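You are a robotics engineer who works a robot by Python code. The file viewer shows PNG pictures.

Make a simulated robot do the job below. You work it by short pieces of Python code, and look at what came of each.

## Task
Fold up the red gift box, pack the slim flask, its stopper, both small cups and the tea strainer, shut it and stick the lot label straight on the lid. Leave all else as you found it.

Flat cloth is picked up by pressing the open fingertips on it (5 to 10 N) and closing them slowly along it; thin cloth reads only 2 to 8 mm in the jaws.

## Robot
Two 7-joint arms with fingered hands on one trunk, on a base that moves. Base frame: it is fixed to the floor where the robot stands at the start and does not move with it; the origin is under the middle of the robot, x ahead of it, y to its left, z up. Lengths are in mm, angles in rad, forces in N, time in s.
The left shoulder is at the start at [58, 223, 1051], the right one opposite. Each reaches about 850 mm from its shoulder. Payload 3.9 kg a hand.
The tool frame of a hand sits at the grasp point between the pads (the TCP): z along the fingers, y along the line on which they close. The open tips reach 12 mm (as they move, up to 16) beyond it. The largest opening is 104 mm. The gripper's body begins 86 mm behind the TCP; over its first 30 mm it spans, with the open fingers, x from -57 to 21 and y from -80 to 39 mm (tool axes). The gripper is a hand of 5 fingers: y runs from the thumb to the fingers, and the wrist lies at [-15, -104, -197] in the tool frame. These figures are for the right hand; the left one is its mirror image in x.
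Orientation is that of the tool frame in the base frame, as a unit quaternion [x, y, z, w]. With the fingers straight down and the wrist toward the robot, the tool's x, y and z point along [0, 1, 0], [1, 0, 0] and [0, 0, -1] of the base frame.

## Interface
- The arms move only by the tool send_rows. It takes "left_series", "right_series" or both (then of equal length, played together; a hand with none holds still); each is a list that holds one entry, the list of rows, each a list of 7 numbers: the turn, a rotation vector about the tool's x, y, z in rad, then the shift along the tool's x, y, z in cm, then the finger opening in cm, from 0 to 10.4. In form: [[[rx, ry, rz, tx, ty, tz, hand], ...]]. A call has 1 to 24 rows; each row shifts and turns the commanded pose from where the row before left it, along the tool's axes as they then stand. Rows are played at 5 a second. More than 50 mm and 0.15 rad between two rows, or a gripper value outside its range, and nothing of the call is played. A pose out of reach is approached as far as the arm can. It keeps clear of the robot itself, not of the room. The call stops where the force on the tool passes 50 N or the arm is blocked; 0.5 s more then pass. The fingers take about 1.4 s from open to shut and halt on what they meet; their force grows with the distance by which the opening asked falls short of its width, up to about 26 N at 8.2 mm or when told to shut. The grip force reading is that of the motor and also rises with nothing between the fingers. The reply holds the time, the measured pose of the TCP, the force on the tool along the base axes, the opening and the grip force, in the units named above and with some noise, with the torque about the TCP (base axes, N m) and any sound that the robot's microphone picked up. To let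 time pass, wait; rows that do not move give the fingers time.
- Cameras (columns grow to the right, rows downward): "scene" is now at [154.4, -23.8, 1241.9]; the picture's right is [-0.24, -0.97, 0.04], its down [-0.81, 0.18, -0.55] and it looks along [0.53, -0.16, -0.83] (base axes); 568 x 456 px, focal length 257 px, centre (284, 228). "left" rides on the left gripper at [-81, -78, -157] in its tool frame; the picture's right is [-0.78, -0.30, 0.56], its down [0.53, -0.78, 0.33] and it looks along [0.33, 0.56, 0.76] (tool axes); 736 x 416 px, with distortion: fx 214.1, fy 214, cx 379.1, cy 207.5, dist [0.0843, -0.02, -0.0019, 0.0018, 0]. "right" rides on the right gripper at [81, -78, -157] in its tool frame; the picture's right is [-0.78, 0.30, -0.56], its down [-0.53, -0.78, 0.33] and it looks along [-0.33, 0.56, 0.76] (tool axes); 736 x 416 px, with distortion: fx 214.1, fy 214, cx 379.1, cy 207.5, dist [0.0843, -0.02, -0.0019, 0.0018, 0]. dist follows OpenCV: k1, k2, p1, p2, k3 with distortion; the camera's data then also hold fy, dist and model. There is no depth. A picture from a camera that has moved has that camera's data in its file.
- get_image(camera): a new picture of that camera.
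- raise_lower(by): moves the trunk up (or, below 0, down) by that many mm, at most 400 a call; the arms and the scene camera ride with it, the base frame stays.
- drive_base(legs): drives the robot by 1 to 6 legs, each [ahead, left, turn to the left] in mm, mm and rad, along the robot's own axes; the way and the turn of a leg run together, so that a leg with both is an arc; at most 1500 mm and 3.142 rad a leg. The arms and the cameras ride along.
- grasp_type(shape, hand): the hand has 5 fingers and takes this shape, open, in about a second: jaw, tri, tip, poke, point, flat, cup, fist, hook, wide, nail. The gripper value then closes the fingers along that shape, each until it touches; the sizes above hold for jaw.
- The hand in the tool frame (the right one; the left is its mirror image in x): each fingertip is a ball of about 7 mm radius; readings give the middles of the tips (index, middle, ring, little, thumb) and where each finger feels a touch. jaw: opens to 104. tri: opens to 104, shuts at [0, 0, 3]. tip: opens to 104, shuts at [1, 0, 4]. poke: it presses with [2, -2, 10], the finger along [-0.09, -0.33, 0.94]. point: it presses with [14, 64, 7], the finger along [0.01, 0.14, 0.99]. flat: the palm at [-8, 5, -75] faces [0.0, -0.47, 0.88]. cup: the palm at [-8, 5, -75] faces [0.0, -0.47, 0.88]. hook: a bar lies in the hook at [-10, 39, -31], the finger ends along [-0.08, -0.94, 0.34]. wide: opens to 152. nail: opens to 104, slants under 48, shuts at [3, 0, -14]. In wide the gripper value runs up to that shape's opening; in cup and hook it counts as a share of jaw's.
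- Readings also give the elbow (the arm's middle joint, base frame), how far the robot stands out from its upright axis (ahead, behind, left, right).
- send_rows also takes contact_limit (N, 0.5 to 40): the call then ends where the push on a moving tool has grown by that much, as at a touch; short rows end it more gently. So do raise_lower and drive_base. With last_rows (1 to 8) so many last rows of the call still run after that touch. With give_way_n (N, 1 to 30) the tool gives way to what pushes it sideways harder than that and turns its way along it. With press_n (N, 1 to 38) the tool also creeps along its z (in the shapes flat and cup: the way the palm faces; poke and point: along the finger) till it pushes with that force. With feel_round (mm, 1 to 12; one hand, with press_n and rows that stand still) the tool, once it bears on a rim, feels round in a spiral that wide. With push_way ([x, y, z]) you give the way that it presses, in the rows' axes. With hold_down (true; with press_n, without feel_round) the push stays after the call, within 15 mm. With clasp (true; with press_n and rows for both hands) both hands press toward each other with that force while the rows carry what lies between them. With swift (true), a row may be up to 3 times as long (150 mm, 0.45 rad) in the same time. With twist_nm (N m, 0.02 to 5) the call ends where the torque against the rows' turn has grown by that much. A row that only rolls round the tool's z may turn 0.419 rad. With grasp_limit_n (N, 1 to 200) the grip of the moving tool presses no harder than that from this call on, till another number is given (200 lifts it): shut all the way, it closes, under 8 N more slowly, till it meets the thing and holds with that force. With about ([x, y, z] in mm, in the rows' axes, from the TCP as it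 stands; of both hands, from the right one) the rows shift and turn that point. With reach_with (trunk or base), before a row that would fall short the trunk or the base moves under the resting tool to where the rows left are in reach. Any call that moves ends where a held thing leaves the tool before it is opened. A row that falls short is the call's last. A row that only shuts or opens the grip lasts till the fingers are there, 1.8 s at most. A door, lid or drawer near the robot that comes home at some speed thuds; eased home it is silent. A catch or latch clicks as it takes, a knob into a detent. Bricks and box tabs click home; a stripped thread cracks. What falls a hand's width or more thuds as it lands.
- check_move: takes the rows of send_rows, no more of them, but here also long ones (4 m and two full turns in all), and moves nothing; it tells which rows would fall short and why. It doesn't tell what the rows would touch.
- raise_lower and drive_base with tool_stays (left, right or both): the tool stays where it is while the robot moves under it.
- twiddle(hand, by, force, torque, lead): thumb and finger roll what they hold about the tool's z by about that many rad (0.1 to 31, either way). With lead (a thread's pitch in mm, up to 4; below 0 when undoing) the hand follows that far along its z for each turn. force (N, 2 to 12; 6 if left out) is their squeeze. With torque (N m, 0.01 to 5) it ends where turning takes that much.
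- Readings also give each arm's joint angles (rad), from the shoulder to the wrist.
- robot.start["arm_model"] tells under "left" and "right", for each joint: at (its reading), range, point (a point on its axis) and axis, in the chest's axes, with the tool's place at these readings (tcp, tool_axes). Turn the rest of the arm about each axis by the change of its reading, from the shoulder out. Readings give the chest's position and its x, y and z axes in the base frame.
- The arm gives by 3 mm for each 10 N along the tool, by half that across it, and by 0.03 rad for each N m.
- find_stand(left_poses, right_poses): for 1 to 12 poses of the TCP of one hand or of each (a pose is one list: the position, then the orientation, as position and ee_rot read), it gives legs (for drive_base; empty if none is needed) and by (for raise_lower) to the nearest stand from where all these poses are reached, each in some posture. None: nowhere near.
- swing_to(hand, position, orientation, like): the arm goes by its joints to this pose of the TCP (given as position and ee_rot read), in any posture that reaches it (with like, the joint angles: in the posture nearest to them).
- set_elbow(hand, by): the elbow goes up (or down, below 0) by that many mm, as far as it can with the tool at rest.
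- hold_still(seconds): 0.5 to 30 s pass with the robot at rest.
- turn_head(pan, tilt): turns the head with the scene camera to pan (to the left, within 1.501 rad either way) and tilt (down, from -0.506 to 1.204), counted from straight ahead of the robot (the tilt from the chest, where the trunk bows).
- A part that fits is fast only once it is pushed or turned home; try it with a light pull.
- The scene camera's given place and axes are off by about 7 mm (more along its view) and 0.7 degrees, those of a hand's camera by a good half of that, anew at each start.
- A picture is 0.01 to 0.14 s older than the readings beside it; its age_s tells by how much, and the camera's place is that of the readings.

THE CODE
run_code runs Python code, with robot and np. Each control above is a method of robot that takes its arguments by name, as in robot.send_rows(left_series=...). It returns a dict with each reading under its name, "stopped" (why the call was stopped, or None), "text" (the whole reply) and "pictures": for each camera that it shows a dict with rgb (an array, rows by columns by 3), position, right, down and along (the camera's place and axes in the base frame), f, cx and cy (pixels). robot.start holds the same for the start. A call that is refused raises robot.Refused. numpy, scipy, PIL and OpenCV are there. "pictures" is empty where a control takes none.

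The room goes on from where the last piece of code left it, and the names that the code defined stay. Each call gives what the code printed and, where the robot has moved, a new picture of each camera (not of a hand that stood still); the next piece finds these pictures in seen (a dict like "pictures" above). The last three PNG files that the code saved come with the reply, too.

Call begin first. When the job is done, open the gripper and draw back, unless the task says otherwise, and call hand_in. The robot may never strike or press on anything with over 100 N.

Request:
begin()

```text
The code runs in /workdir/runs/start0.
time_s: 0.0
left_position: [540.2, -20.3, 997.3]
left_ee_rot: [0.707, 0.707, 0.001, -0.001]
left_contact_force: [-0.3, 0.1, -0.9]
left_ft_torque: [-0.01, 0.0, 0.02]
left_finger_gap: 103.5
left_gripper_force: 0.1
left_shape: jaw
left_fingertips: [[-6.3, 57.6, 3.5], [10.8, 59.5, 3.7], [28.2, 59.7, -0.5], [42.1, 57.2, -19.0], [-0.3, -58.4, 1.7]]
left_joint angles: [1.587, 0.08, -0.902, 1.625, 0.702, -2.011, 1.052]
left_elbow: [383.3, 232.2, 1012.7]
right_position: [240.6, -674.7, 1006.3]
right_ee_rot: [0.708, 0.707, 0.0, 0.0]
right_contact_force: [-0.2, 0.7, 0.0]
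right_ft_torque: [0.0, 0.02, -0.04]
right_finger_gap: 103.5
right_gripper_force: 0.0
right_shape: jaw
right_fingertips: [[5.6, 58.4, 2.7], [-11.0, 59.2, 4.3], [-28.4, 59.3, -0.4], [-42.8, 56.4, -18.9], [-0.6, -59.0, 1.8]]
right_joint angles: [1.428, 2.129, -1.002, 1.466, 2.061, -1.34, -0.578]
right_elbow: [-92.0, -509.5, 1109.7]
trunk travel left (down, up): [-175.0, 216.0]
robot x, y, heading: [-2.4, 0.4, -0.0]
stands out: [616.0, 424.0, 298.0, 741.0]
chest position: [18.9, -1.3, 1057.1]
chest axes: [[0.986, 0.0005, -0.167], [0.0, 1.0, 0.0027], [0.167, -0.0026, 0.9859]]
head pan, tilt: [-0.243, 0.82]
at 0 s; pictures: scene, right, left
```

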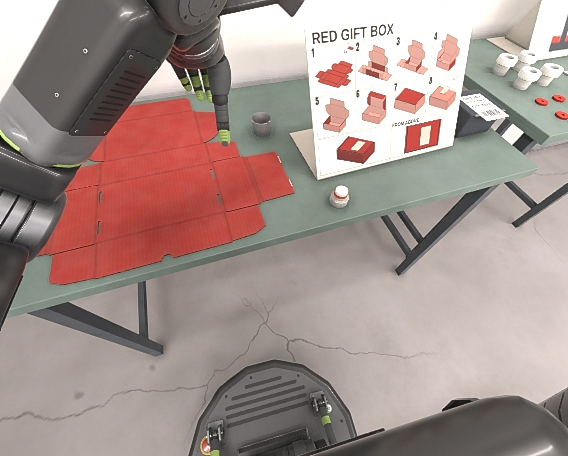

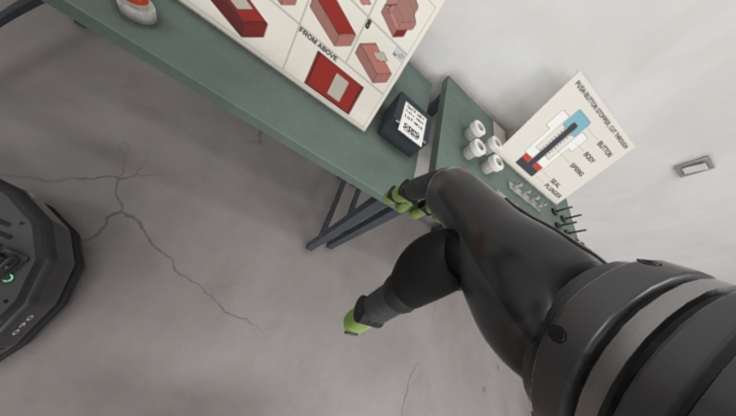

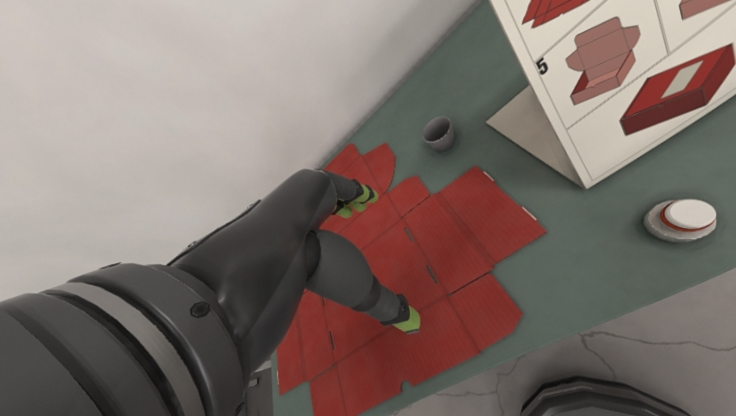

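```python
import numpy as np, cv2, json
from PIL import Image
print(robot.start.keys())
print(robot.start['arm_model'])
p=robot.start['pictures']
for k in p: print(k,{a:(b if a!='rgb' else b.shape) for a,b in p[k].items()})
def save(img,name,box=None,s=1):
    im=Image.fromarray(np.asarray(img).astype(np.uint8))
    if box: im=im.crop(box)
    if s!=1: im=im.resize((int(im.width*s),int(im.height*s)),Image.LANCZOS)
    im.save(name)
save(p['scene']['rgb'],'a.png',(290,10,490,190),5)
```

```text
dict_keys(['stopped', 'text', 'time_s', 'left_position', 'left_ee_rot', 'left_contact_force', 'left_ft_torque', 'left_finger_gap', 'left_gripper_force', 'left_shape', 'left_fingertips', 'left_joint angles', 'left_elbow', 'right_position', 'right_ee_rot', 'right_contact_force', 'right_ft_torque', 'right_finger_gap', 'right_gripper_force', 'right_shape', 'right_fingertips', 'right_joint angles', 'right_elbow', 'trunk travel left (down, up)', 'robot x, y, heading', 'stands out', 'chest position', 'chest axes', 'head pan, tilt', 'pictures', 'arm_model'])
{'left': {'at': [1.58633, 0.08011, -0.90199, 1.62455, 0.7018, -2.0101, 1.05243], 'range': [[-1.15192, 2.96706], [-0.40143, 2.56563], [-2.56563, 2.56563], [0.03491, 2.51327], [-2.86234, 2.86234], [-2.00713, 2.00713], [-3.00197, 3.00197]], 'point': [[39.4, 156.3, 0.1], [39.5, 225.8, 0.0], [137.4, 233.7, 1.5], [367.1, 236.3, 17.6], [386.9, 161.2, 78.7], [386.7, 0.1, 206.4], [426.6, -0.1, 168.6]], 'axis': [[-0.0004, -1.0, 0.0026], [-0.016, 0.0026, 0.9999], [-0.9967, -0.0796, -0.0158], [0.0619, -0.6202, -0.782], [0.0012, 0.7836, -0.6213], [-0.5971, -0.4978, -0.629], [-0.7265, 0.0031, 0.6871]], 'slides': [False, False, False, False, False, False, False], 'tcp': [522.5, -15.7, 29.4], 'tool_axes': [[0.0003, 1.0, -0.0042], [0.986, 0.0004, 0.1667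], [0.1667, -0.0042, -0.986]]}, 'right': {'at': [1.42681, 2.13, -1.00112, 1.46695, 2.06088, -1.34129, -0.57701], 'range': [[-1.15192, 2.96706], [-0.40143, 2.56563], [-2.56563, 2.56563], [0.03491, 2.51327], [-2.86234, 2.86234], [-2.00713, 2.00713], [-3.00197, 3.00197]], 'point': [[39.3, -150.7, 0.9], [39.3, -220.3, 1.1], [-12.4, -303.5, 8.8], [-117.2, -506.7, 35.4], [-59.2, -574.1, 78.5], [89.9, -683.4, 168.7], [129.8, -683.6, 130.9]], 'axis': [[-0.0004, -1.0, 0.0026], [-0.143, -0.0025, -0.9897], [-0.5255, -0.8472, 0.0781], [-0.3319, 0.2886, 0.8981], [0.7247, -0.5315, 0.4386], [-0.3766, -0.8385, -0.3939], [0.7269, -0.0038, -0.6868]], 'slides': [False, False, False, False, False, False, False], 'tcp': [225.8, -669.2, -8.4], 'tool_axes': [[0.0023, 1.0, -0.0032], [0.9859, -0.0017, 0.1672], [0.1672, -0.0035, -0.9859]]}}
scene {'position': array([ 154.4,  -23.8, 1241.9]), 'right': array([-0.2365, -0.9709,  0.0375]), 'down': array([-0.8144,  0.177 , -0.5527]), 'along': array([ 0.53  , -0.1612, -0.8325]), 'f': 256.8, 'cx': 284.0, 'cy': 228.0, 'age_s': 0.09, 'rgb': (456, 568, 3)}
right {'position': array([ 161.7, -593.4, 1164.3]), 'right': array([ 0.2947, -0.7783,  0.5543]), 'down': array([-0.778 , -0.5323, -0.3336]), 'along': array([ 0.5548, -0.333 , -0.7625]), 'f': 214.1, 'cx': 379.1, 'cy': 207.5, 'fy': 214.0, 'dist': array([ 0.0843, -0.02  , -0.0019,  0.0018,  0.    ]), 'model': 'radial', 'age_s': 0.088, 'rgb': (416, 736, 3)}
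left {'position': array([ 462. , -102.7, 1154.1]), 'right': array([-0.2963, -0.7755, -0.5574]), 'down': array([-0.778 ,  0.5346, -0.3301]), 'along': array([ 0.5539,  0.3359, -0.7618]), 'f': 214.1, 'cx': 379.1, 'cy': 207.5, 'fy': 214.0, 'dist': array([ 0.0843, -0.02  , -0.0019,  0.0018,  0.    ]), 'model': 'radial', 'age_s': 0.118, 'rgb': (416, 736, 3)}
at 0 s; pictures: a.png
```

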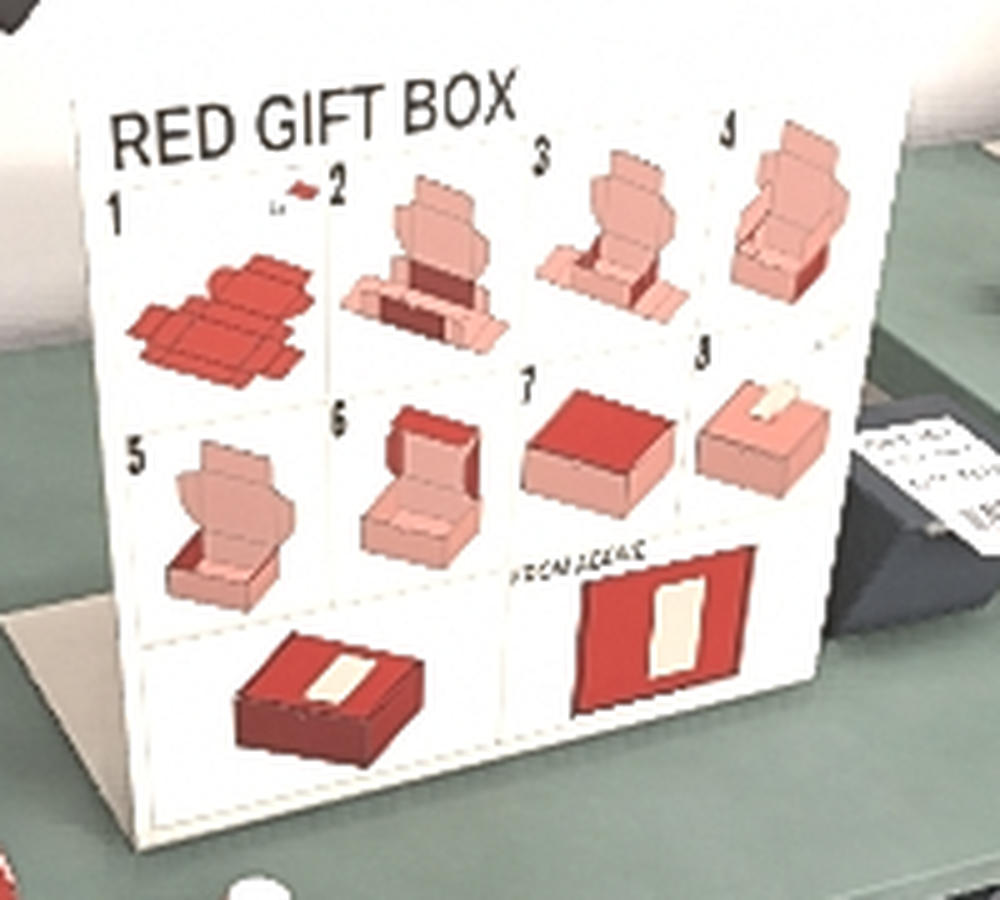

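```python
from scipy.spatial.transform import Rotation as Rot
import time
S={}  # last state
def upd(r):
    for k,v in r.items():
        if k not in('pictures','text'): S[k]=v
    return r
upd(robot.start)
def pose(h):
    return np.array(S[h+'_position'],float), Rot.from_quat(S[h+'_ee_rot']).as_matrix()
def ray(pic,u,v):
    if 'dist' in pic:
        K=np.array([[pic['f'],0,pic['cx']],[0,pic['fy'],pic['cy']],[0,0,1]])
        x,y=cv2.undistortPointsIter(np.array([[[u,v]]],float),K,np.array(pic['dist']),None,None,(3,100,1e-9))[0,0]
    else:
        x,y=(u-pic['cx'])/pic['f'],(v-pic['cy'])/pic['f']
    d=x*pic['right']+y*pic['down']+pic['along']
    return np.array(pic['position'],float),d/np.linalg.norm(d)
def onz(pic,u,v,z):
    o,d=ray(pic,u,v); return o+d*(z-o[2])/d[2]
def proj(pic,P):
    P=np.atleast_2d(np.asarray(P,float))-pic['position']
    z=P@pic['along']; x=P@pic['right']/z; y=P@pic['down']/z
    if 'dist' in pic:
        k1,k2,p1,p2,k3=pic['dist']; r2=x*x+y*y; f=1+k1*r2+k2*r2**2+k3*r2**3
        x,y=x*f+2*p1*x*y+p2*(r2+2*x*x), y*f+p1*(r2+2*y*y)+2*p2*x*y
    return np.stack([pic['f']*x+pic['cx'],pic.get('fy',pic['f'])*y+pic['cy']],1)
def tri(obs):
    A=np.zeros((3,3));b=np.zeros(3);rs=[]
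    for pic,u,v in obs:
        o,d=ray(pic,u,v);M=np.eye(3)-np.outer(d,d);A+=M;b+=M@o;rs.append((o,M))
    X=np.linalg.solve(A,b)
    return X,[round(float(np.linalg.norm(M@(X-o))),1) for o,M in rs]
np.set_printoptions(precision=3,suppress=True,linewidth=160)
r=upd(robot.turn_head(pan=0.6,tilt=0.7))
print(r['text'])
save(r['pictures']['scene']['rgb'],'a.png',None,2)
r=upd(robot.turn_head(pan=-0.8,tilt=0.6))
save(r['pictures']['scene']['rgb'],'b.png',None,2)
```

```text
time_s: 1.6
left_position: [540.0, -20.1, 997.5]
left_ee_rot: [0.707, 0.707, 0.0, -0.001]
left_contact_force: [-0.3, -0.7, -0.5]
left_ft_torque: [-0.02, 0.01, -0.02]
left_finger_gap: 103.5
left_gripper_force: 0.0
left_shape: jaw
left_fingertips: [[-6.3, 57.6, 3.5], [10.8, 59.5, 3.7], [28.2, 59.7, -0.5], [42.1, 57.2, -19.0], [-0.3, -58.4, 1.7]]
left_joint angles: [1.587, 0.08, -0.902, 1.625, 0.702, -2.011, 1.052]
left_elbow: [383.6, 234.9, 1012.1]
right_position: [240.7, -674.7, 1006.4]
right_ee_rot: [0.708, 0.707, 0.001, -0.001]
right_contact_force: [-0.4, 0.2, 0.2]
right_ft_torque: [-0.02, 0.01, 0.02]
right_finger_gap: 103.5
right_gripper_force: 0.2
right_shape: jaw
right_fingertips: [[5.6, 58.4, 2.7], [-11.0, 59.2, 4.3], [-28.4, 59.3, -0.4], [-42.8, 56.4, -18.9], [-0.6, -59.0, 1.8]]
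right_joint angles: [1.426, 2.129, -1.0, 1.464, 2.061, -1.342, -0.576]
right_elbow: [-89.7, -509.3, 1108.2]
trunk travel left (down, up): [-175.0, 216.0]
robot x, y, heading: [-2.4, 0.4, -0.0]
stands out: [615.0, 424.0, 298.0, 741.0]
chest position: [18.9, -1.3, 1057.1]
chest axes: [[0.986, 0.0004, -0.167], [0.0, 1.0, 0.0026], [0.167, -0.0026, 0.986]]
head pan, tilt: [0.6, 0.698]
Traceback (most recent call last):
  File "code2", line 38, in <module>
    save(r['pictures']['scene']['rgb'],'a.png',None,2)
         ~~~~~~~~~~~~~^^^^^^^^^
KeyError: 'scene'
at 2 s; pictures: scene
```

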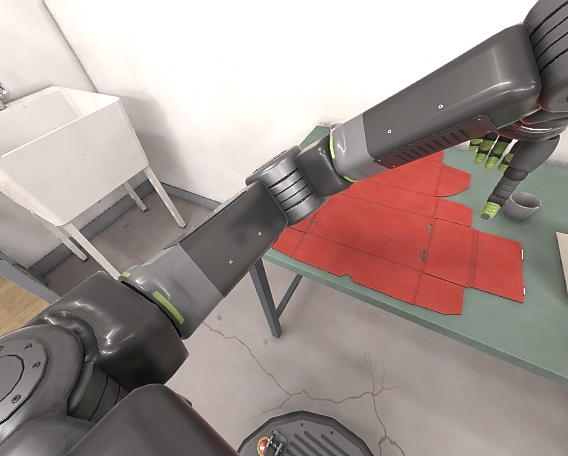

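```python
def img(c):
    r=robot.get_image(camera=c); upd(r); return r['pictures'][c]
G={'left':10.4,'right':10.4}
RD=np.array([[0,1,0],[1,0,0],[0,0,-1]],float).T  # columns: tool x,y,z
def Rz(a): return Rot.from_euler('z',a,degrees=True).as_matrix()
def Ry(a): return Rot.from_euler('y',a,degrees=True).as_matrix()
def Rx(a): return Rot.from_euler('x',a,degrees=True).as_matrix()
def mkrows(p,R,wps,step=40,astep=0.13,g0=None):
    # wps: list of (pos,R,grip cm)
    rows=[]
    for (p1,R1,g) in wps:
        p1=np.array(p1,float)
        rv=Rot.from_matrix(R.T@R1).as_rotvec()
        n=max(1,int(np.ceil(np.linalg.norm(p1-p)/step)),int(np.ceil(np.linalg.norm(rv)/astep)))
        d=(p1-p)/n; dR=Rot.from_rotvec(rv/n).as_matrix()
        for i in range(n):
            rows.append(list(map(float,list(rv/n)+list(R.T@d/10)+[g])))
            R=R@dR
        p=p1;R=R1
    return rows
def st(h,r=None):
    p,R=pose(h)
    print(h,'p',p,'z',R[:,2],'y',R[:,1],'F',S[h+'_contact_force'],'gap',S[h+'_finger_gap'],'gf',S[h+'_gripper_force'],'stop',S.get('stopped'),'t',S['time_s'])
def path(h,wps,step=40,astep=0.13,quiet=False,**kw):
    p,R=pose(h)
    W=[]
    Rl=R
    for w in wps:
        R1=w[1] if len(w)>1 and w[1] is not None else Rl
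        if len(w)>2 and w[2] is not None: G[h]=w[2]
        W.append((w[0],R1,G[h])); Rl=R1
    rows=mkrows(p,R,W,step,astep)
    for i in range(0,len(rows),24):
        r=upd(robot.send_rows(**{h+'_series':[rows[i:i+24]]},**kw))
        if r['stopped']: break
    if not quiet: st(h)
    return r
def mv(h,p=None,R=None,g=None,**kw):
    if p is None: p=pose(h)[0]
    return path(h,[(p,R,g)],**kw)
def chk(h,wps,**kw):
    p,R=pose(h)
    rows=mkrows(p,R,[(w[0],w[1],G[h]) for w in wps],step=1000,astep=1.0)
    r=robot.check_move(**{h+'_series':[rows]})
    return r['text']
print(chk('left',[([330,480,1050],RD)]))
r=mv('left',[330,480,1050],RD)
print(r['text'])
upd(robot.turn_head(pan=0.1,tilt=0.7))
```

```text
every row is in reach
left fingertips at the last pose, as now bent (base frame): [[387.0, 474.0, 1047.0], [388.0, 491.0, 1046.0], [389.0, 508.0, 1050.0], [386.0, 523.0, 1069.0], [270.0, 480.0, 1048.0]]
left p [ 327.4  482.  1049.9] z [ 0.003 -0.    -1.   ] y [ 1.    -0.003  0.003] F [0.1, 0.1, -0.1] gap 103.5 gf 0.1 stop None t 5.6
time_s: 5.6
left_position: [327.4, 482.0, 1049.9]
left_ee_rot: [0.708, 0.706, 0.001, 0.001]
left_contact_force: [0.1, 0.1, -0.1]
left_ft_torque: [-0.01, -0.02, 0.02]
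left_finger_gap: 103.5
left_gripper_force: 0.1
left_shape: jaw
left_fingertips: [[-6.3, 57.6, 3.5], [10.8, 59.5, 3.7], [28.2, 59.7, -0.5], [42.1, 57.2, -19.0], [-0.3, -58.4, 1.7]]
left_joint angles: [1.857, 1.812, -0.965, 2.0, 1.721, -1.604, 0.227]
left_elbow: [-7.6, 545.4, 1059.5]
right_position: [238.9, -673.5, 1007.8]
right_ee_rot: [0.708, 0.707, 0.0, 0.0]
right_contact_force: [-0.4, -1.4, 0.3]
right_ft_torque: [0.04, -0.02, -0.01]
right_finger_gap: 103.5
right_gripper_force: 0.1
right_shape: jaw
right_fingertips: [[5.6, 58.4, 2.7], [-11.0, 59.2, 4.3], [-28.4, 59.3, -0.4], [-42.8, 56.4, -18.9], [-0.6, -59.0, 1.8]]
right_joint angles: [1.428, 2.124, -1.011, 1.461, 2.059, -1.339, -0.581]
right_elbow: [-93.3, -510.0, 1110.5]
left joints allow a turn about the tool's z of: [1.396, -0.873]
trunk travel left (down, up): [-175.0, 216.0]
robot x, y, heading: [-2.4, 0.4, -0.0]
stands out: [404.0, 425.0, 608.0, 740.0]
chest position: [16.4, -1.1, 1058.7]
chest axes: [[0.9867, 0.0001, -0.1626], [0.0, 1.0, 0.0004], [0.1626, -0.0004, 0.9867]]
head pan, tilt: [0.6, 0.698]
at 7 s; pictures: scene, left
```

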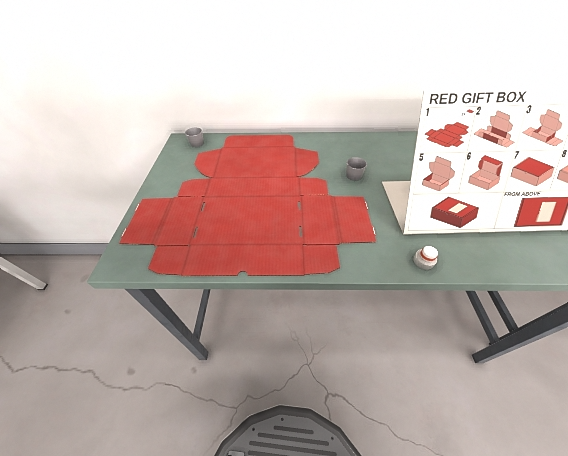

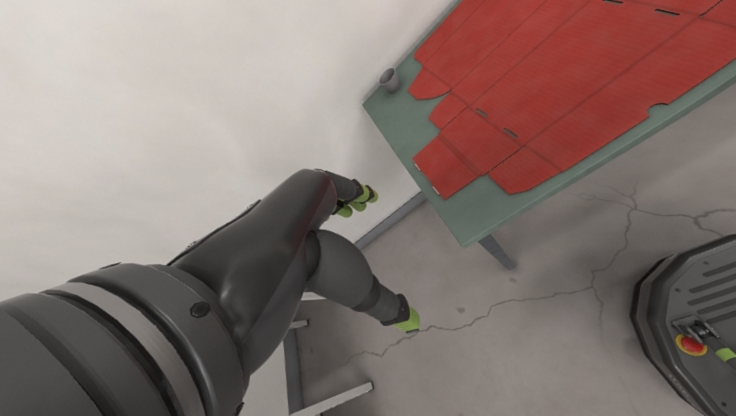

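```python
A1=seen['scene']; L1=seen['left']
save(A1['rgb'],'a.png',(80,110,460,300),4)
upd(robot.turn_head(pan=-0.7,tilt=0.55))
A2=img('scene'); save(A2['rgb'],'b.png',None,2.5)
upd(robot.turn_head(pan=-1.4,tilt=0.5))
A3=img('scene'); save(A3['rgb'],'c.png',None,2)
```

```text
at 10 s; pictures: scene, a.png, b.png, c.png
```

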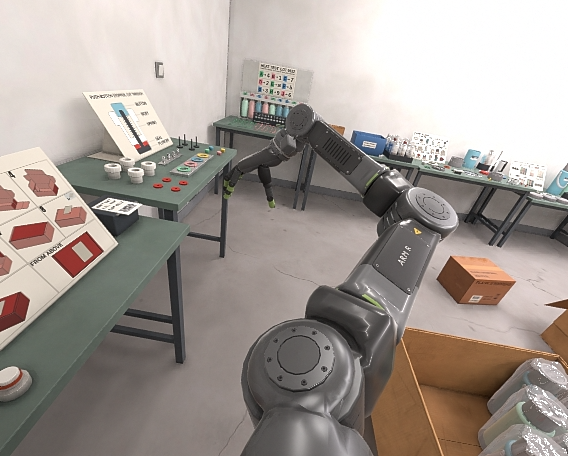

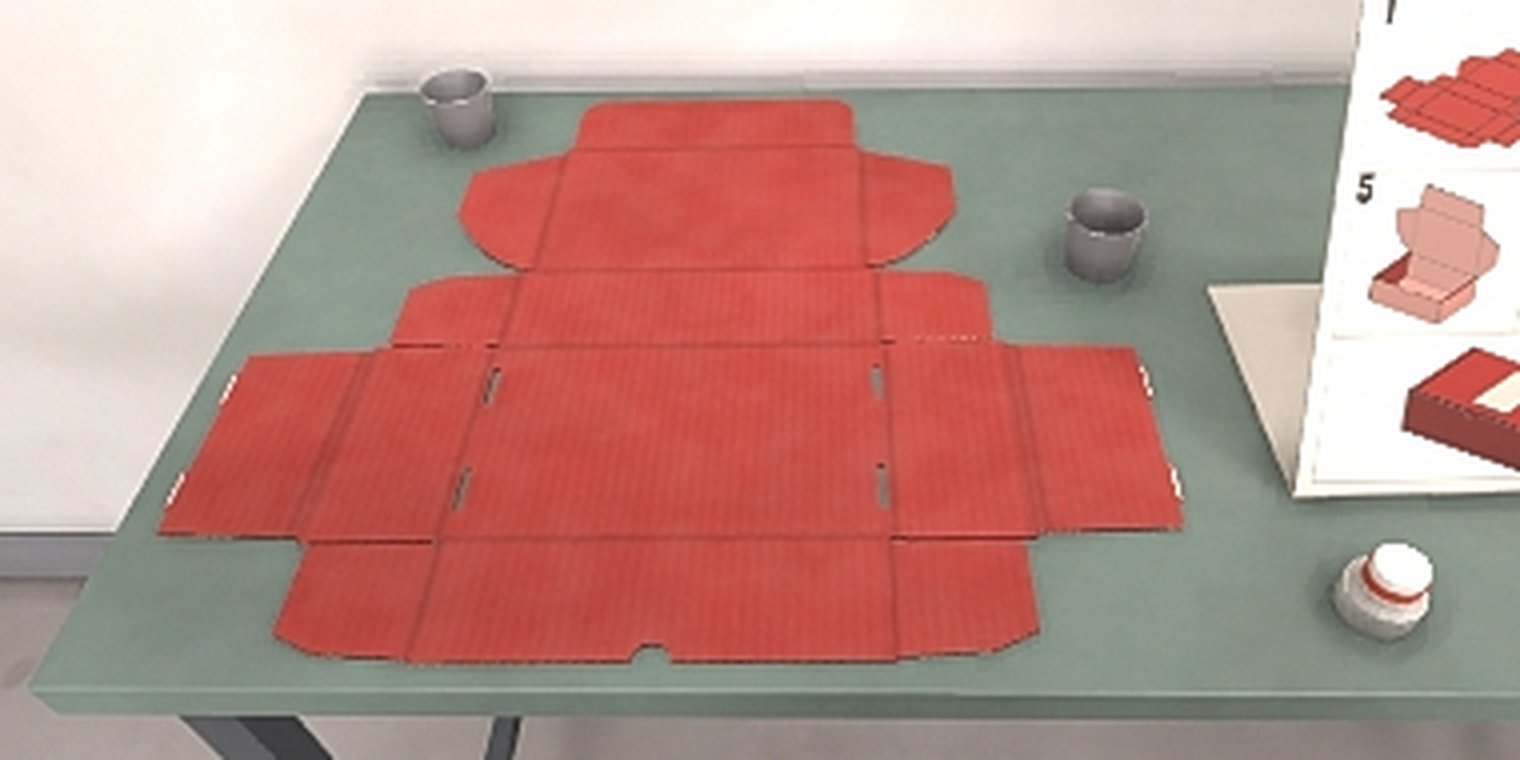

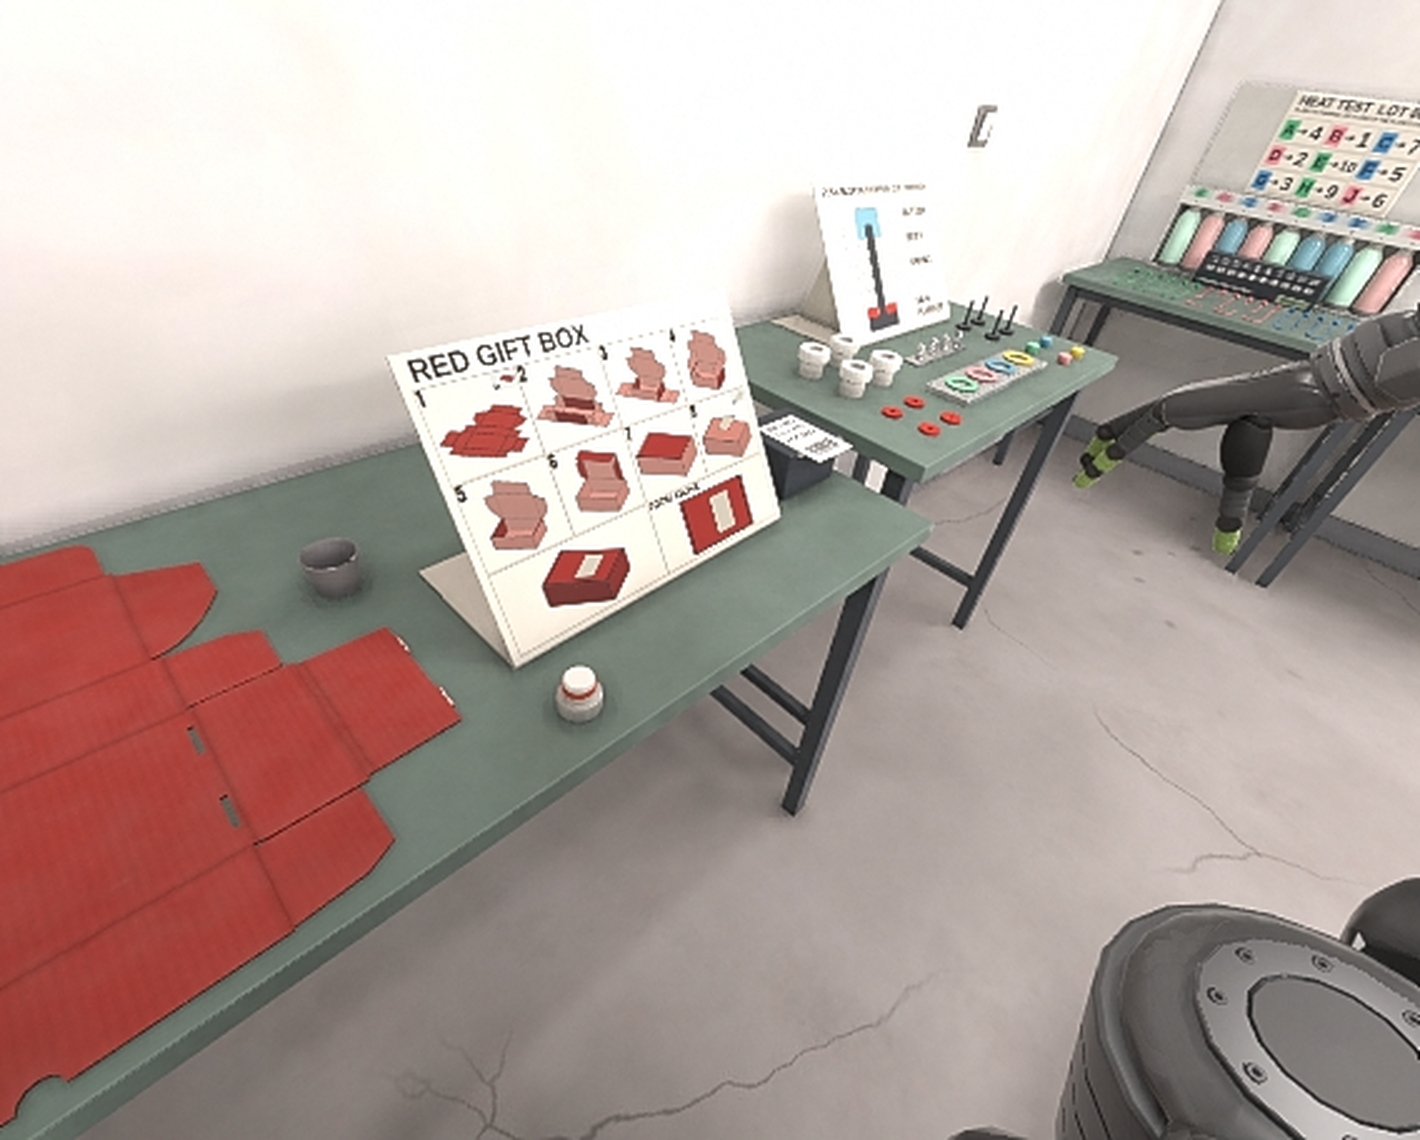

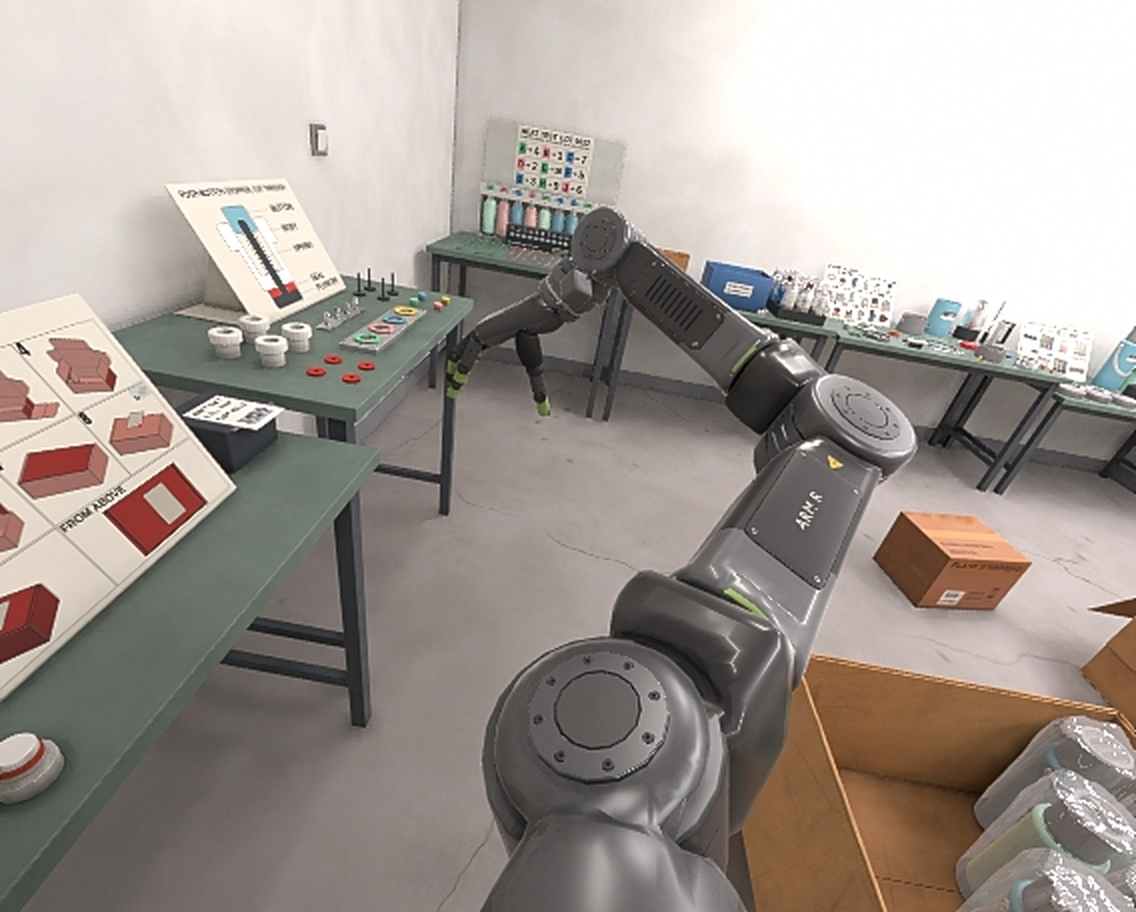

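```python
upd(robot.turn_head(pan=-0.3,tilt=0.7))
r=upd(robot.raise_lower(by=210)); print(r['text'])
A4=img('scene'); save(A4['rgb'],'a.png',None,2.5)
print({k:v for k,v in A4.items() if k!='rgb'})
print({k:v for k,v in A1.items() if k!='rgb'})
```

```text
time_s: 14.7
left_position: [327.2, 480.8, 1259.2]
left_ee_rot: [0.707, 0.707, 0.002, 0.0]
left_contact_force: [-0.1, 0.3, 0.2]
left_ft_torque: [-0.03, -0.01, 0.02]
left_finger_gap: 103.5
left_gripper_force: 0.1
left_shape: jaw
left_fingertips: [[-6.3, 57.6, 3.5], [10.8, 59.5, 3.7], [28.2, 59.7, -0.5], [42.1, 57.2, -19.0], [-0.3, -58.4, 1.7]]
left_joint angles: [1.11, 1.791, -0.564, 1.923, 1.724, -1.419, 0.23]
left_elbow: [-33.6, 543.5, 1311.7]
right_position: [238.6, -672.1, 1215.8]
right_ee_rot: [0.708, 0.707, 0.002, 0.0]
right_contact_force: [0.2, -0.1, 0.0]
right_ft_torque: [-0.01, 0.01, -0.03]
right_finger_gap: 103.5
right_gripper_force: 0.0
right_shape: jaw
right_fingertips: [[5.6, 58.4, 2.7], [-11.0, 59.2, 4.3], [-28.4, 59.3, -0.4], [-42.8, 56.4, -18.9], [-0.6, -59.0, 1.8]]
right_joint angles: [1.299, 1.99, -0.995, 1.424, 1.951, -1.342, -0.503]
right_elbow: [-100.7, -527.1, 1310.6]
trunk travel left (down, up): [-385.0, 6.0]
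robot x, y, heading: [-2.4, 0.4, -0.0]
stands out: [404.0, 308.0, 609.0, 739.0]
chest position: [-31.3, -0.3, 1269.8]
chest axes: [[1.0, 0.0, 0.001], [0.0, 1.0, 0.0005], [-0.001, -0.0005, 1.0]]
head pan, tilt: [-0.302, 0.698]
{'position': array([  75.1,  -27.9, 1485.6]), 'right': array([-0.297, -0.955, -0.001]), 'down': array([-0.613,  0.191, -0.767]), 'along': array([ 0.732, -0.227, -0.642]), 'f': 256.8, 'cx': 284.0, 'cy': 228.0, 'age_s': 0.091}
{'position': array([ 160.5,    8.6, 1253.9]), 'right': array([ 0.098, -0.995, -0.017]), 'down': array([-0.756, -0.064, -0.652]), 'along': array([ 0.647,  0.077, -0.758]), 'f': 256.8, 'cx': 284.0, 'cy': 228.0, 'age_s': 0.12}
at 15 s; pictures: scene, right, left, a.png
```

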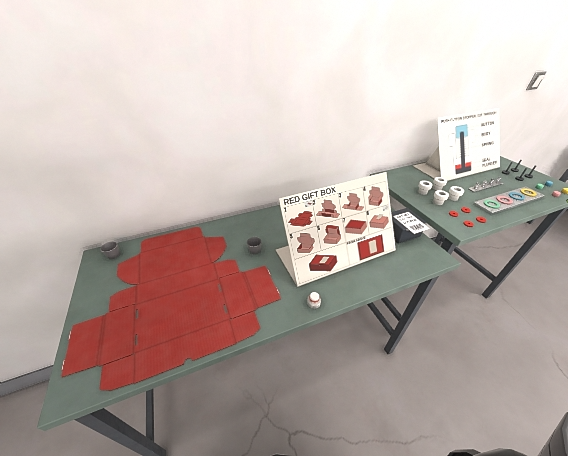

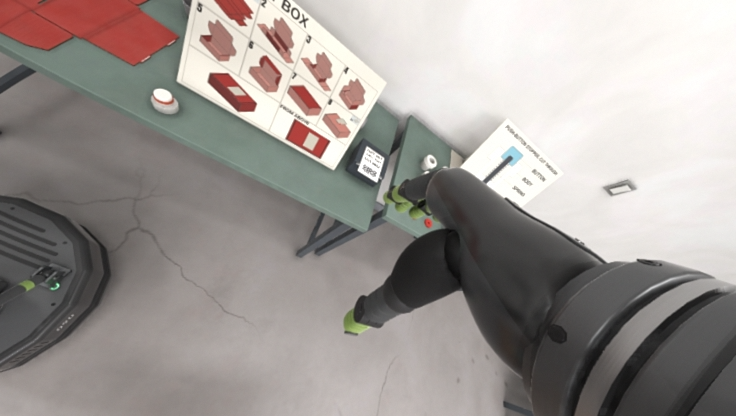

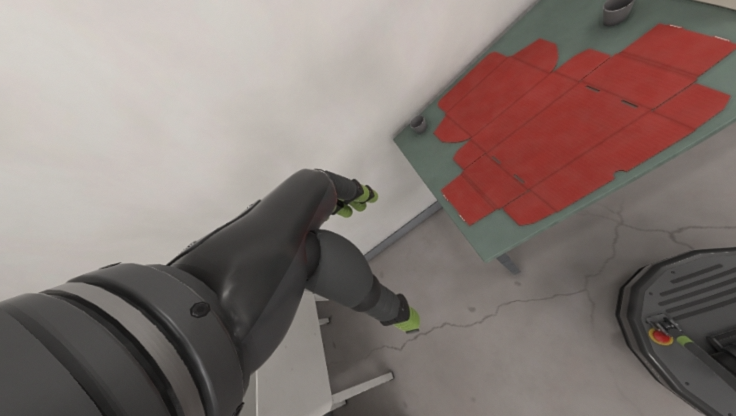

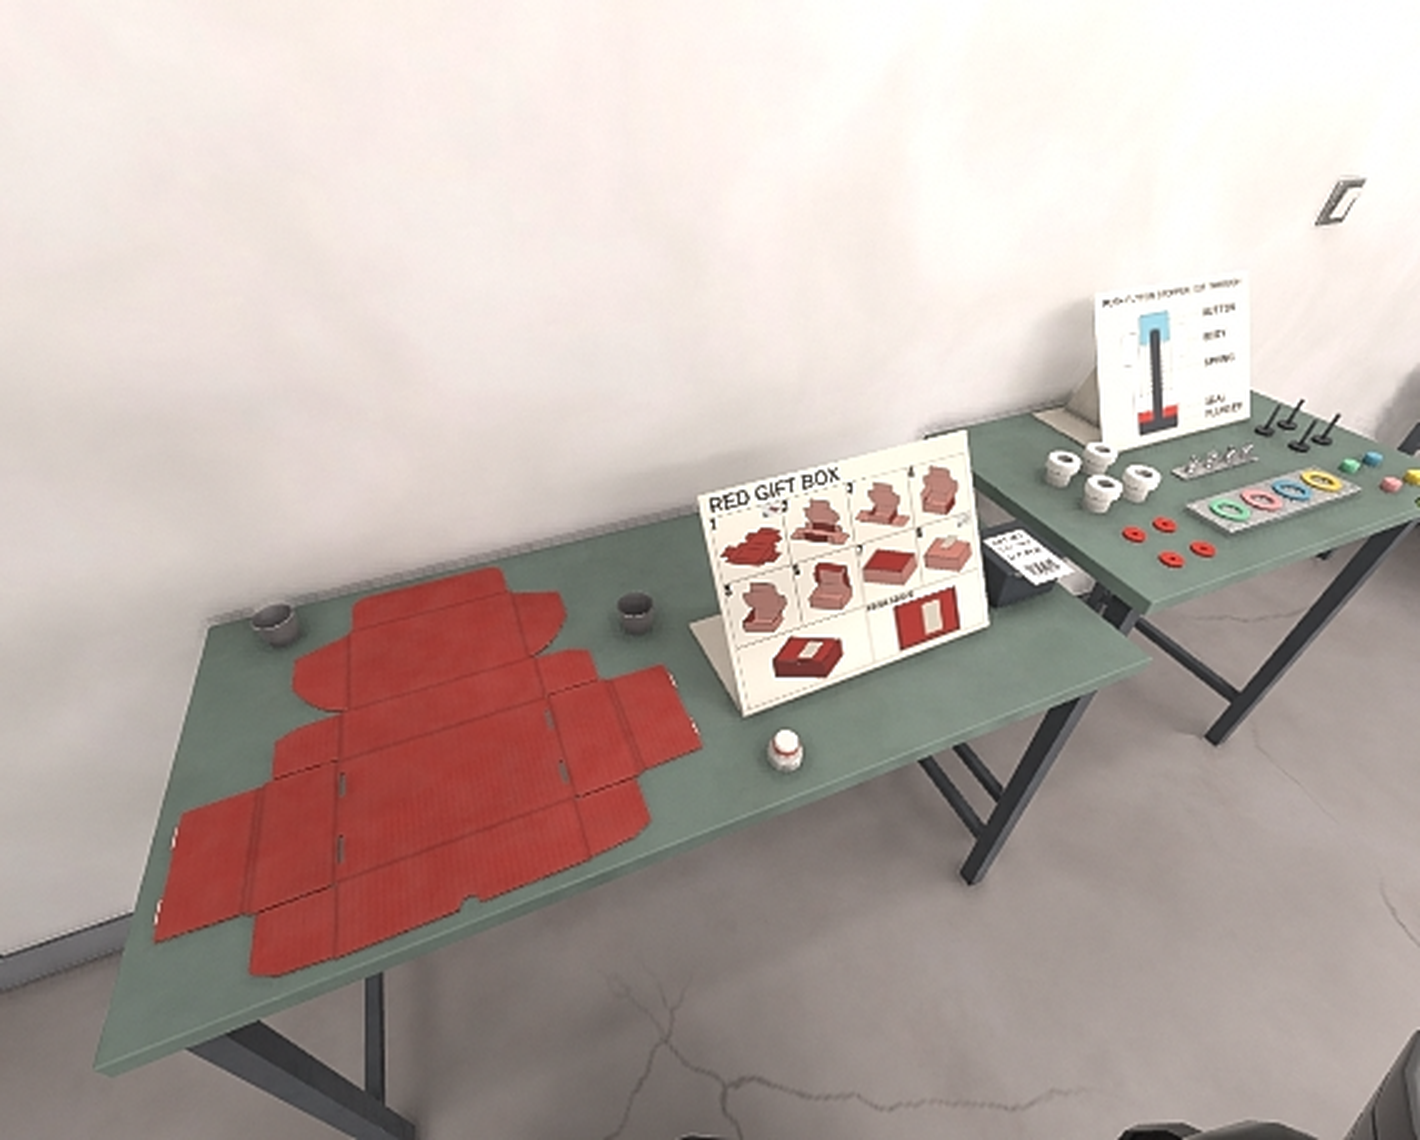

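```python
def a1(x,y): return (A1,80+x/4,110+y/4)
def a4(x,y): return (A4,x/2.5,y/2.5)
pts={'table FL':(a1(32,686),a4(94,1066)),'table BL':(a1(364,94),a4(210,627)),
'base FL':(a1(437,540),a4(333,885)),'base FR':(a1(891,536),a4(577,798)),'base BR':(a1(884,344),a4(548,696)),'base BL':(a1(500,346),a4(338,762)),
'Lflap F':(a1(159,534),a4(154,942)),'Rflap F':(a1(1184,528),a4(702,747)),'card FL':(a1(1297,497),a4(744,714)),'card BL':(a1(1208,286),a4(689,624)),
'stopper top':(a1(1400,566),a4(786,742)),'cup1 top':(a1(456,87),a4(274,616)),'cup2 top':(a1(1106,212),a4(635,602)),'lid BL':(a1(568,152),a4(353,631)),'lidBR':(a1(860,148),a4(512,592))}
for k,v in pts.items(): print(k,tri(v))
```

```text
table FL (array([383.781, 449.172, 782.149]), [1.1, 1.1])
table BL (array([971.165, 500.477, 785.058]), [2.1, 2.1])
base FL (array([488.889, 264.937, 789.324]), [0.7, 0.7])
base FR (array([532.379,   5.64 , 762.108]), [3.2, 3.2])
base BR (array([703.938,  20.656, 760.715]), [1.6, 1.6])
base BL (array([655.263, 280.721, 784.678]), [0.1, 0.1])
Lflap F (array([482.976, 430.988, 784.973]), [1.3, 1.3])
Rflap F (array([ 556.538, -166.103,  760.435]), [0.3, 0.3])
card FL (array([ 590.409, -238.469,  758.314]), [1.9, 1.9])
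card BL (array([ 773.497, -209.333,  771.221]), [0.5, 0.5])
stopper top (array([ 502.696, -259.176,  806.512]), [0.7, 0.7])
cup1 top (array([918.986, 386.759, 824.359]), [1.9, 1.9])
cup2 top (array([ 816.705, -134.283,  800.773]), [0.4, 0.4])
lid BL (array([904.038, 295.152, 778.067]), [4.6, 4.6])
lidBR (array([927.583,  52.945, 776.5  ]), [2.3, 2.3])
at 15 s; pictures: none, as the robot has not moved
```

```python
print(chk('right',[([450,-600,1250],RD),([620,-480,1250],RD)]))
r=path('right',[([450,-600,1250],RD),([620,-480,1250],RD)])
R1=img('right'); save(R1['rgb'],'a.png',None,2)
```

```text
every row is in reach
right fingertips at the last pose, as now bent (base frame): [[680.0, -475.0, 1248.0], [681.0, -492.0, 1247.0], [681.0, -509.0, 1251.0], [679.0, -524.0, 1270.0], [563.0, -481.0, 1249.0]]
right p [ 621.9 -480.6 1250.9] z [-0.001 -0.004 -1.   ] y [ 1.    -0.    -0.001] F [0.0, -0.2, 0.9] gap 103.4 gf 0.0 stop None t 18.4
at 18 s; pictures: scene, right, a.png
```

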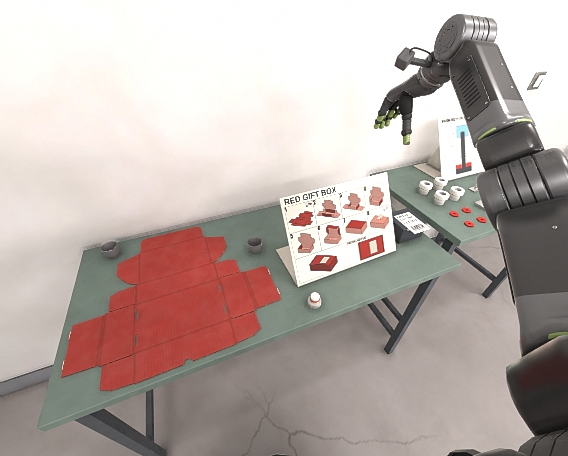

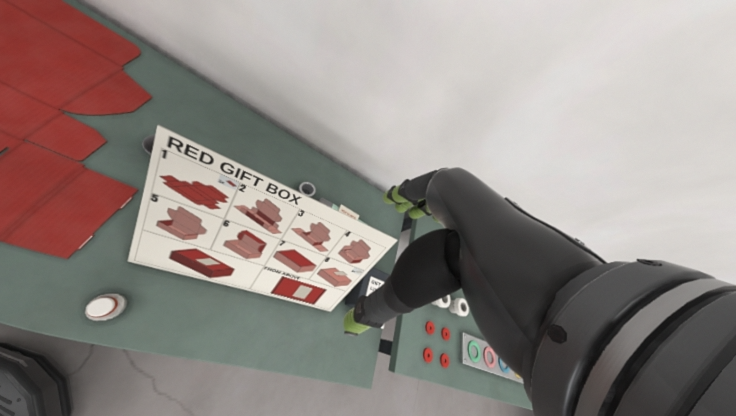

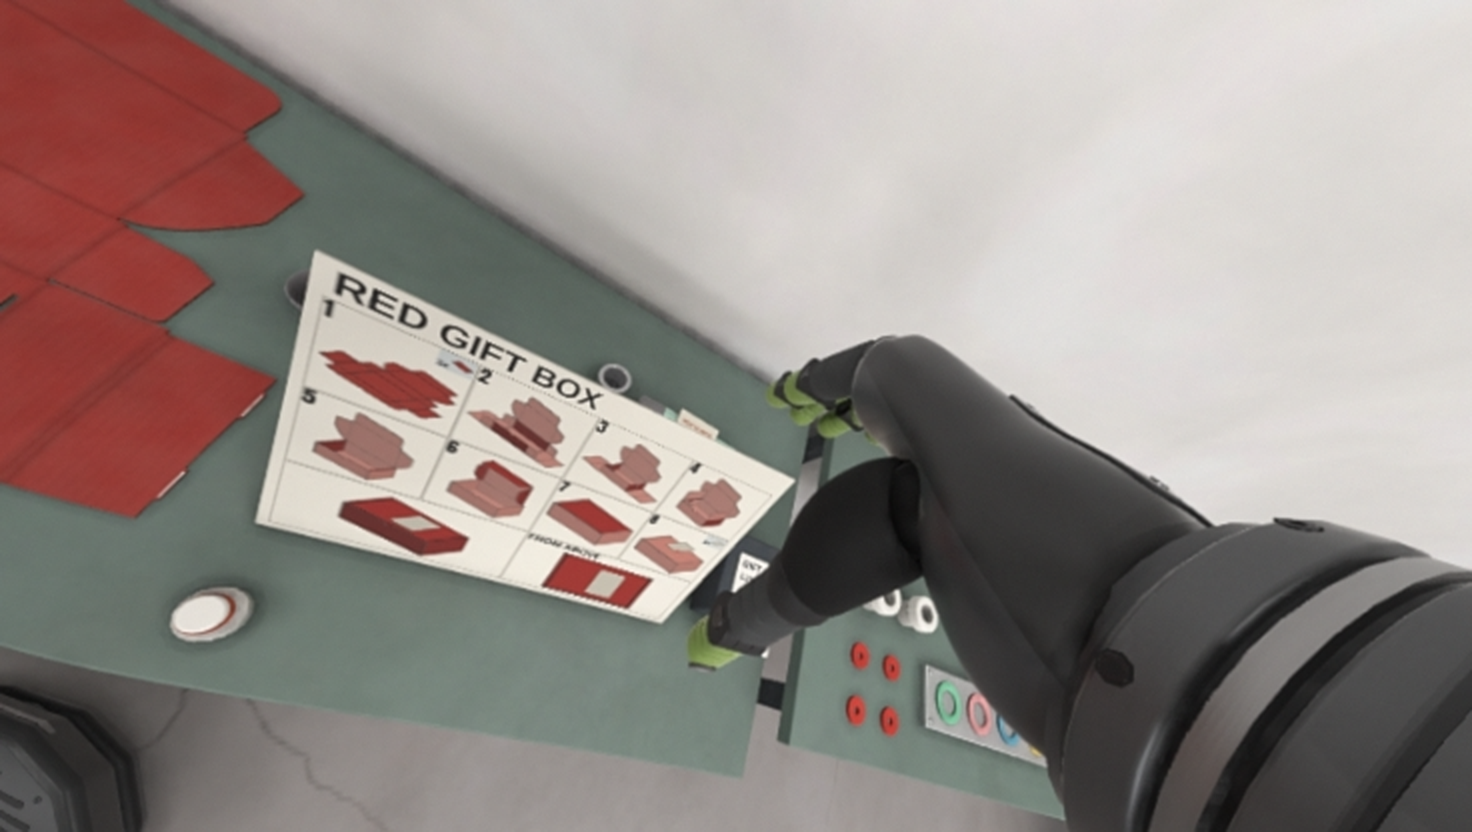

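```python
print(tri([(R1,316/2,251/2),a4(698,496)]),tri([(R1,795/2,481/2),a4(966,432)]),tri([(R1,257/2,521/2),a4(744,714)]),tri([(R1,662/2,623/2),a4(989,625)]),tri([(R1,136/2,517/2),a4(702,747)]))
print(tri([(R1,744/2,776/2),a4(1151,660)]))
for x in (700,740,780): print(x,chk('right',[([x,-480,1250],RD)]))
```

```text
(array([ 711.92 , -212.261, 1046.726]), [2.8, 2.8]) (array([ 762.778, -629.479, 1044.523]), [2.3, 2.3]) (array([ 565.583, -231.204,  791.179]), [4.4, 4.4]) (array([ 613.721, -645.922,  790.986]), [4.2, 4.2]) (array([ 538.159, -164.715,  783.181]), [4.5, 4.5])
(array([ 492.458, -844.062,  776.657]), [5.2, 5.2])
700 right hand would fall short: row 1 (row 1: the arm is stretched; short by 44.0 mm and 0.0 rad; no clear posture reaches the last pose from here; it does with the base 100.0 mm ahead and 0.0 to the left; it does with the tool turned by [0.0, -0.524, 0.0] rad about the base axes; with reach_with the robot looks for a place from which the rows are in reach)
right fingertips at the last pose, as now bent (base frame): [[757.0, -475.0, 1246.0], [758.0, -492.0, 1245.0], [758.0, -509.0, 1249.0], [756.0, -524.0, 1268.0], [640.0, -481.0, 1248.0]]
740 right hand would fall short: row 1 (row 1: the arm is stretched; short by 84.0 mm and 0.0 rad; no clear posture reaches the last pose from here; it does with the base 200.0 mm ahead and 0.0 to the left; with reach_with the robot looks for a place from which the rows are in reach)
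right fingertips at the last pose, as now bent (base frame): [[797.0, -475.0, 1246.0], [798.0, -492.0, 1245.0], [798.0, -509.0, 1249.0], [796.0, -524.0, 1268.0], [680.0, -481.0, 1248.0]]
780 right hand would fall short: row 1 (row 1: the arm is stretched; short by 124.0 mm and 0.0 rad; no clear posture reaches the last pose from here; it does with the base 200.0 mm ahead and 0.0 to the left; with reach_with the robot looks for a place from which the rows are in reach)
right fingertips at the last pose, as now bent (base frame): [[837.0, -475.0, 1246.0], [838.0, -492.0, 1245.0], [838.0, -509.0, 1249.0], [836.0, -524.0, 1268.0], [720.0, -481.0, 1248.0]]
at 18 s; pictures: scene
```

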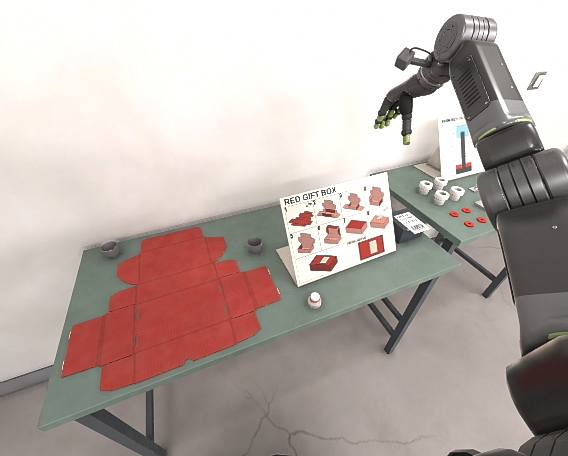

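```python
r=upd(robot.drive_base(legs=[[150,0,0.084]])); print(r['text'])
R2=img('right'); save(R2['rgb'],'a.png',None,2)
```

```text
time_s: 20.4
left_position: [441.3, 513.6, 1258.8]
left_ee_rot: [0.678, 0.735, 0.001, 0.0]
left_contact_force: [0.2, -0.5, -0.4]
left_ft_torque: [0.01, -0.01, 0.02]
left_finger_gap: 103.5
left_gripper_force: 0.0
left_shape: jaw
left_fingertips: [[-6.3, 57.6, 3.5], [10.8, 59.5, 3.7], [28.2, 59.7, -0.5], [42.1, 57.2, -19.0], [-0.3, -58.4, 1.7]]
left_joint angles: [1.11, 1.792, -0.564, 1.923, 1.726, -1.415, 0.23]
left_elbow: [67.6, 548.0, 1311.9]
right_position: [812.4, -420.3, 1248.9]
right_ee_rot: [0.677, 0.736, -0.003, -0.001]
right_contact_force: [-0.2, -0.8, -1.2]
right_ft_torque: [-0.02, -0.01, 0.0]
right_finger_gap: 103.4
right_gripper_force: 0.0
right_shape: jaw
right_fingertips: [[5.6, 58.4, 2.7], [-11.0, 59.2, 4.3], [-28.4, 59.3, -0.4], [-42.8, 56.4, -18.9], [-0.6, -59.0, 1.8]]
right_joint angles: [1.627, 0.73, -0.752, 0.728, 0.997, -1.497, -0.161]
right_elbow: [446.6, -398.5, 1298.9]
trunk travel left (down, up): [-384.0, 7.0]
robot x, y, heading: [150.7, 7.0, 0.083]
stands out: [700.0, 306.0, 610.0, 543.0]
chest position: [123.2, 4.7, 1270.3]
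chest axes: [[0.9965, 0.084, -0.0025], [-0.084, 0.9965, -0.0004], [0.0025, 0.0006, 1.0]]
head pan, tilt: [-0.302, 0.698]
at 20 s; pictures: scene, right, left, a.png
```

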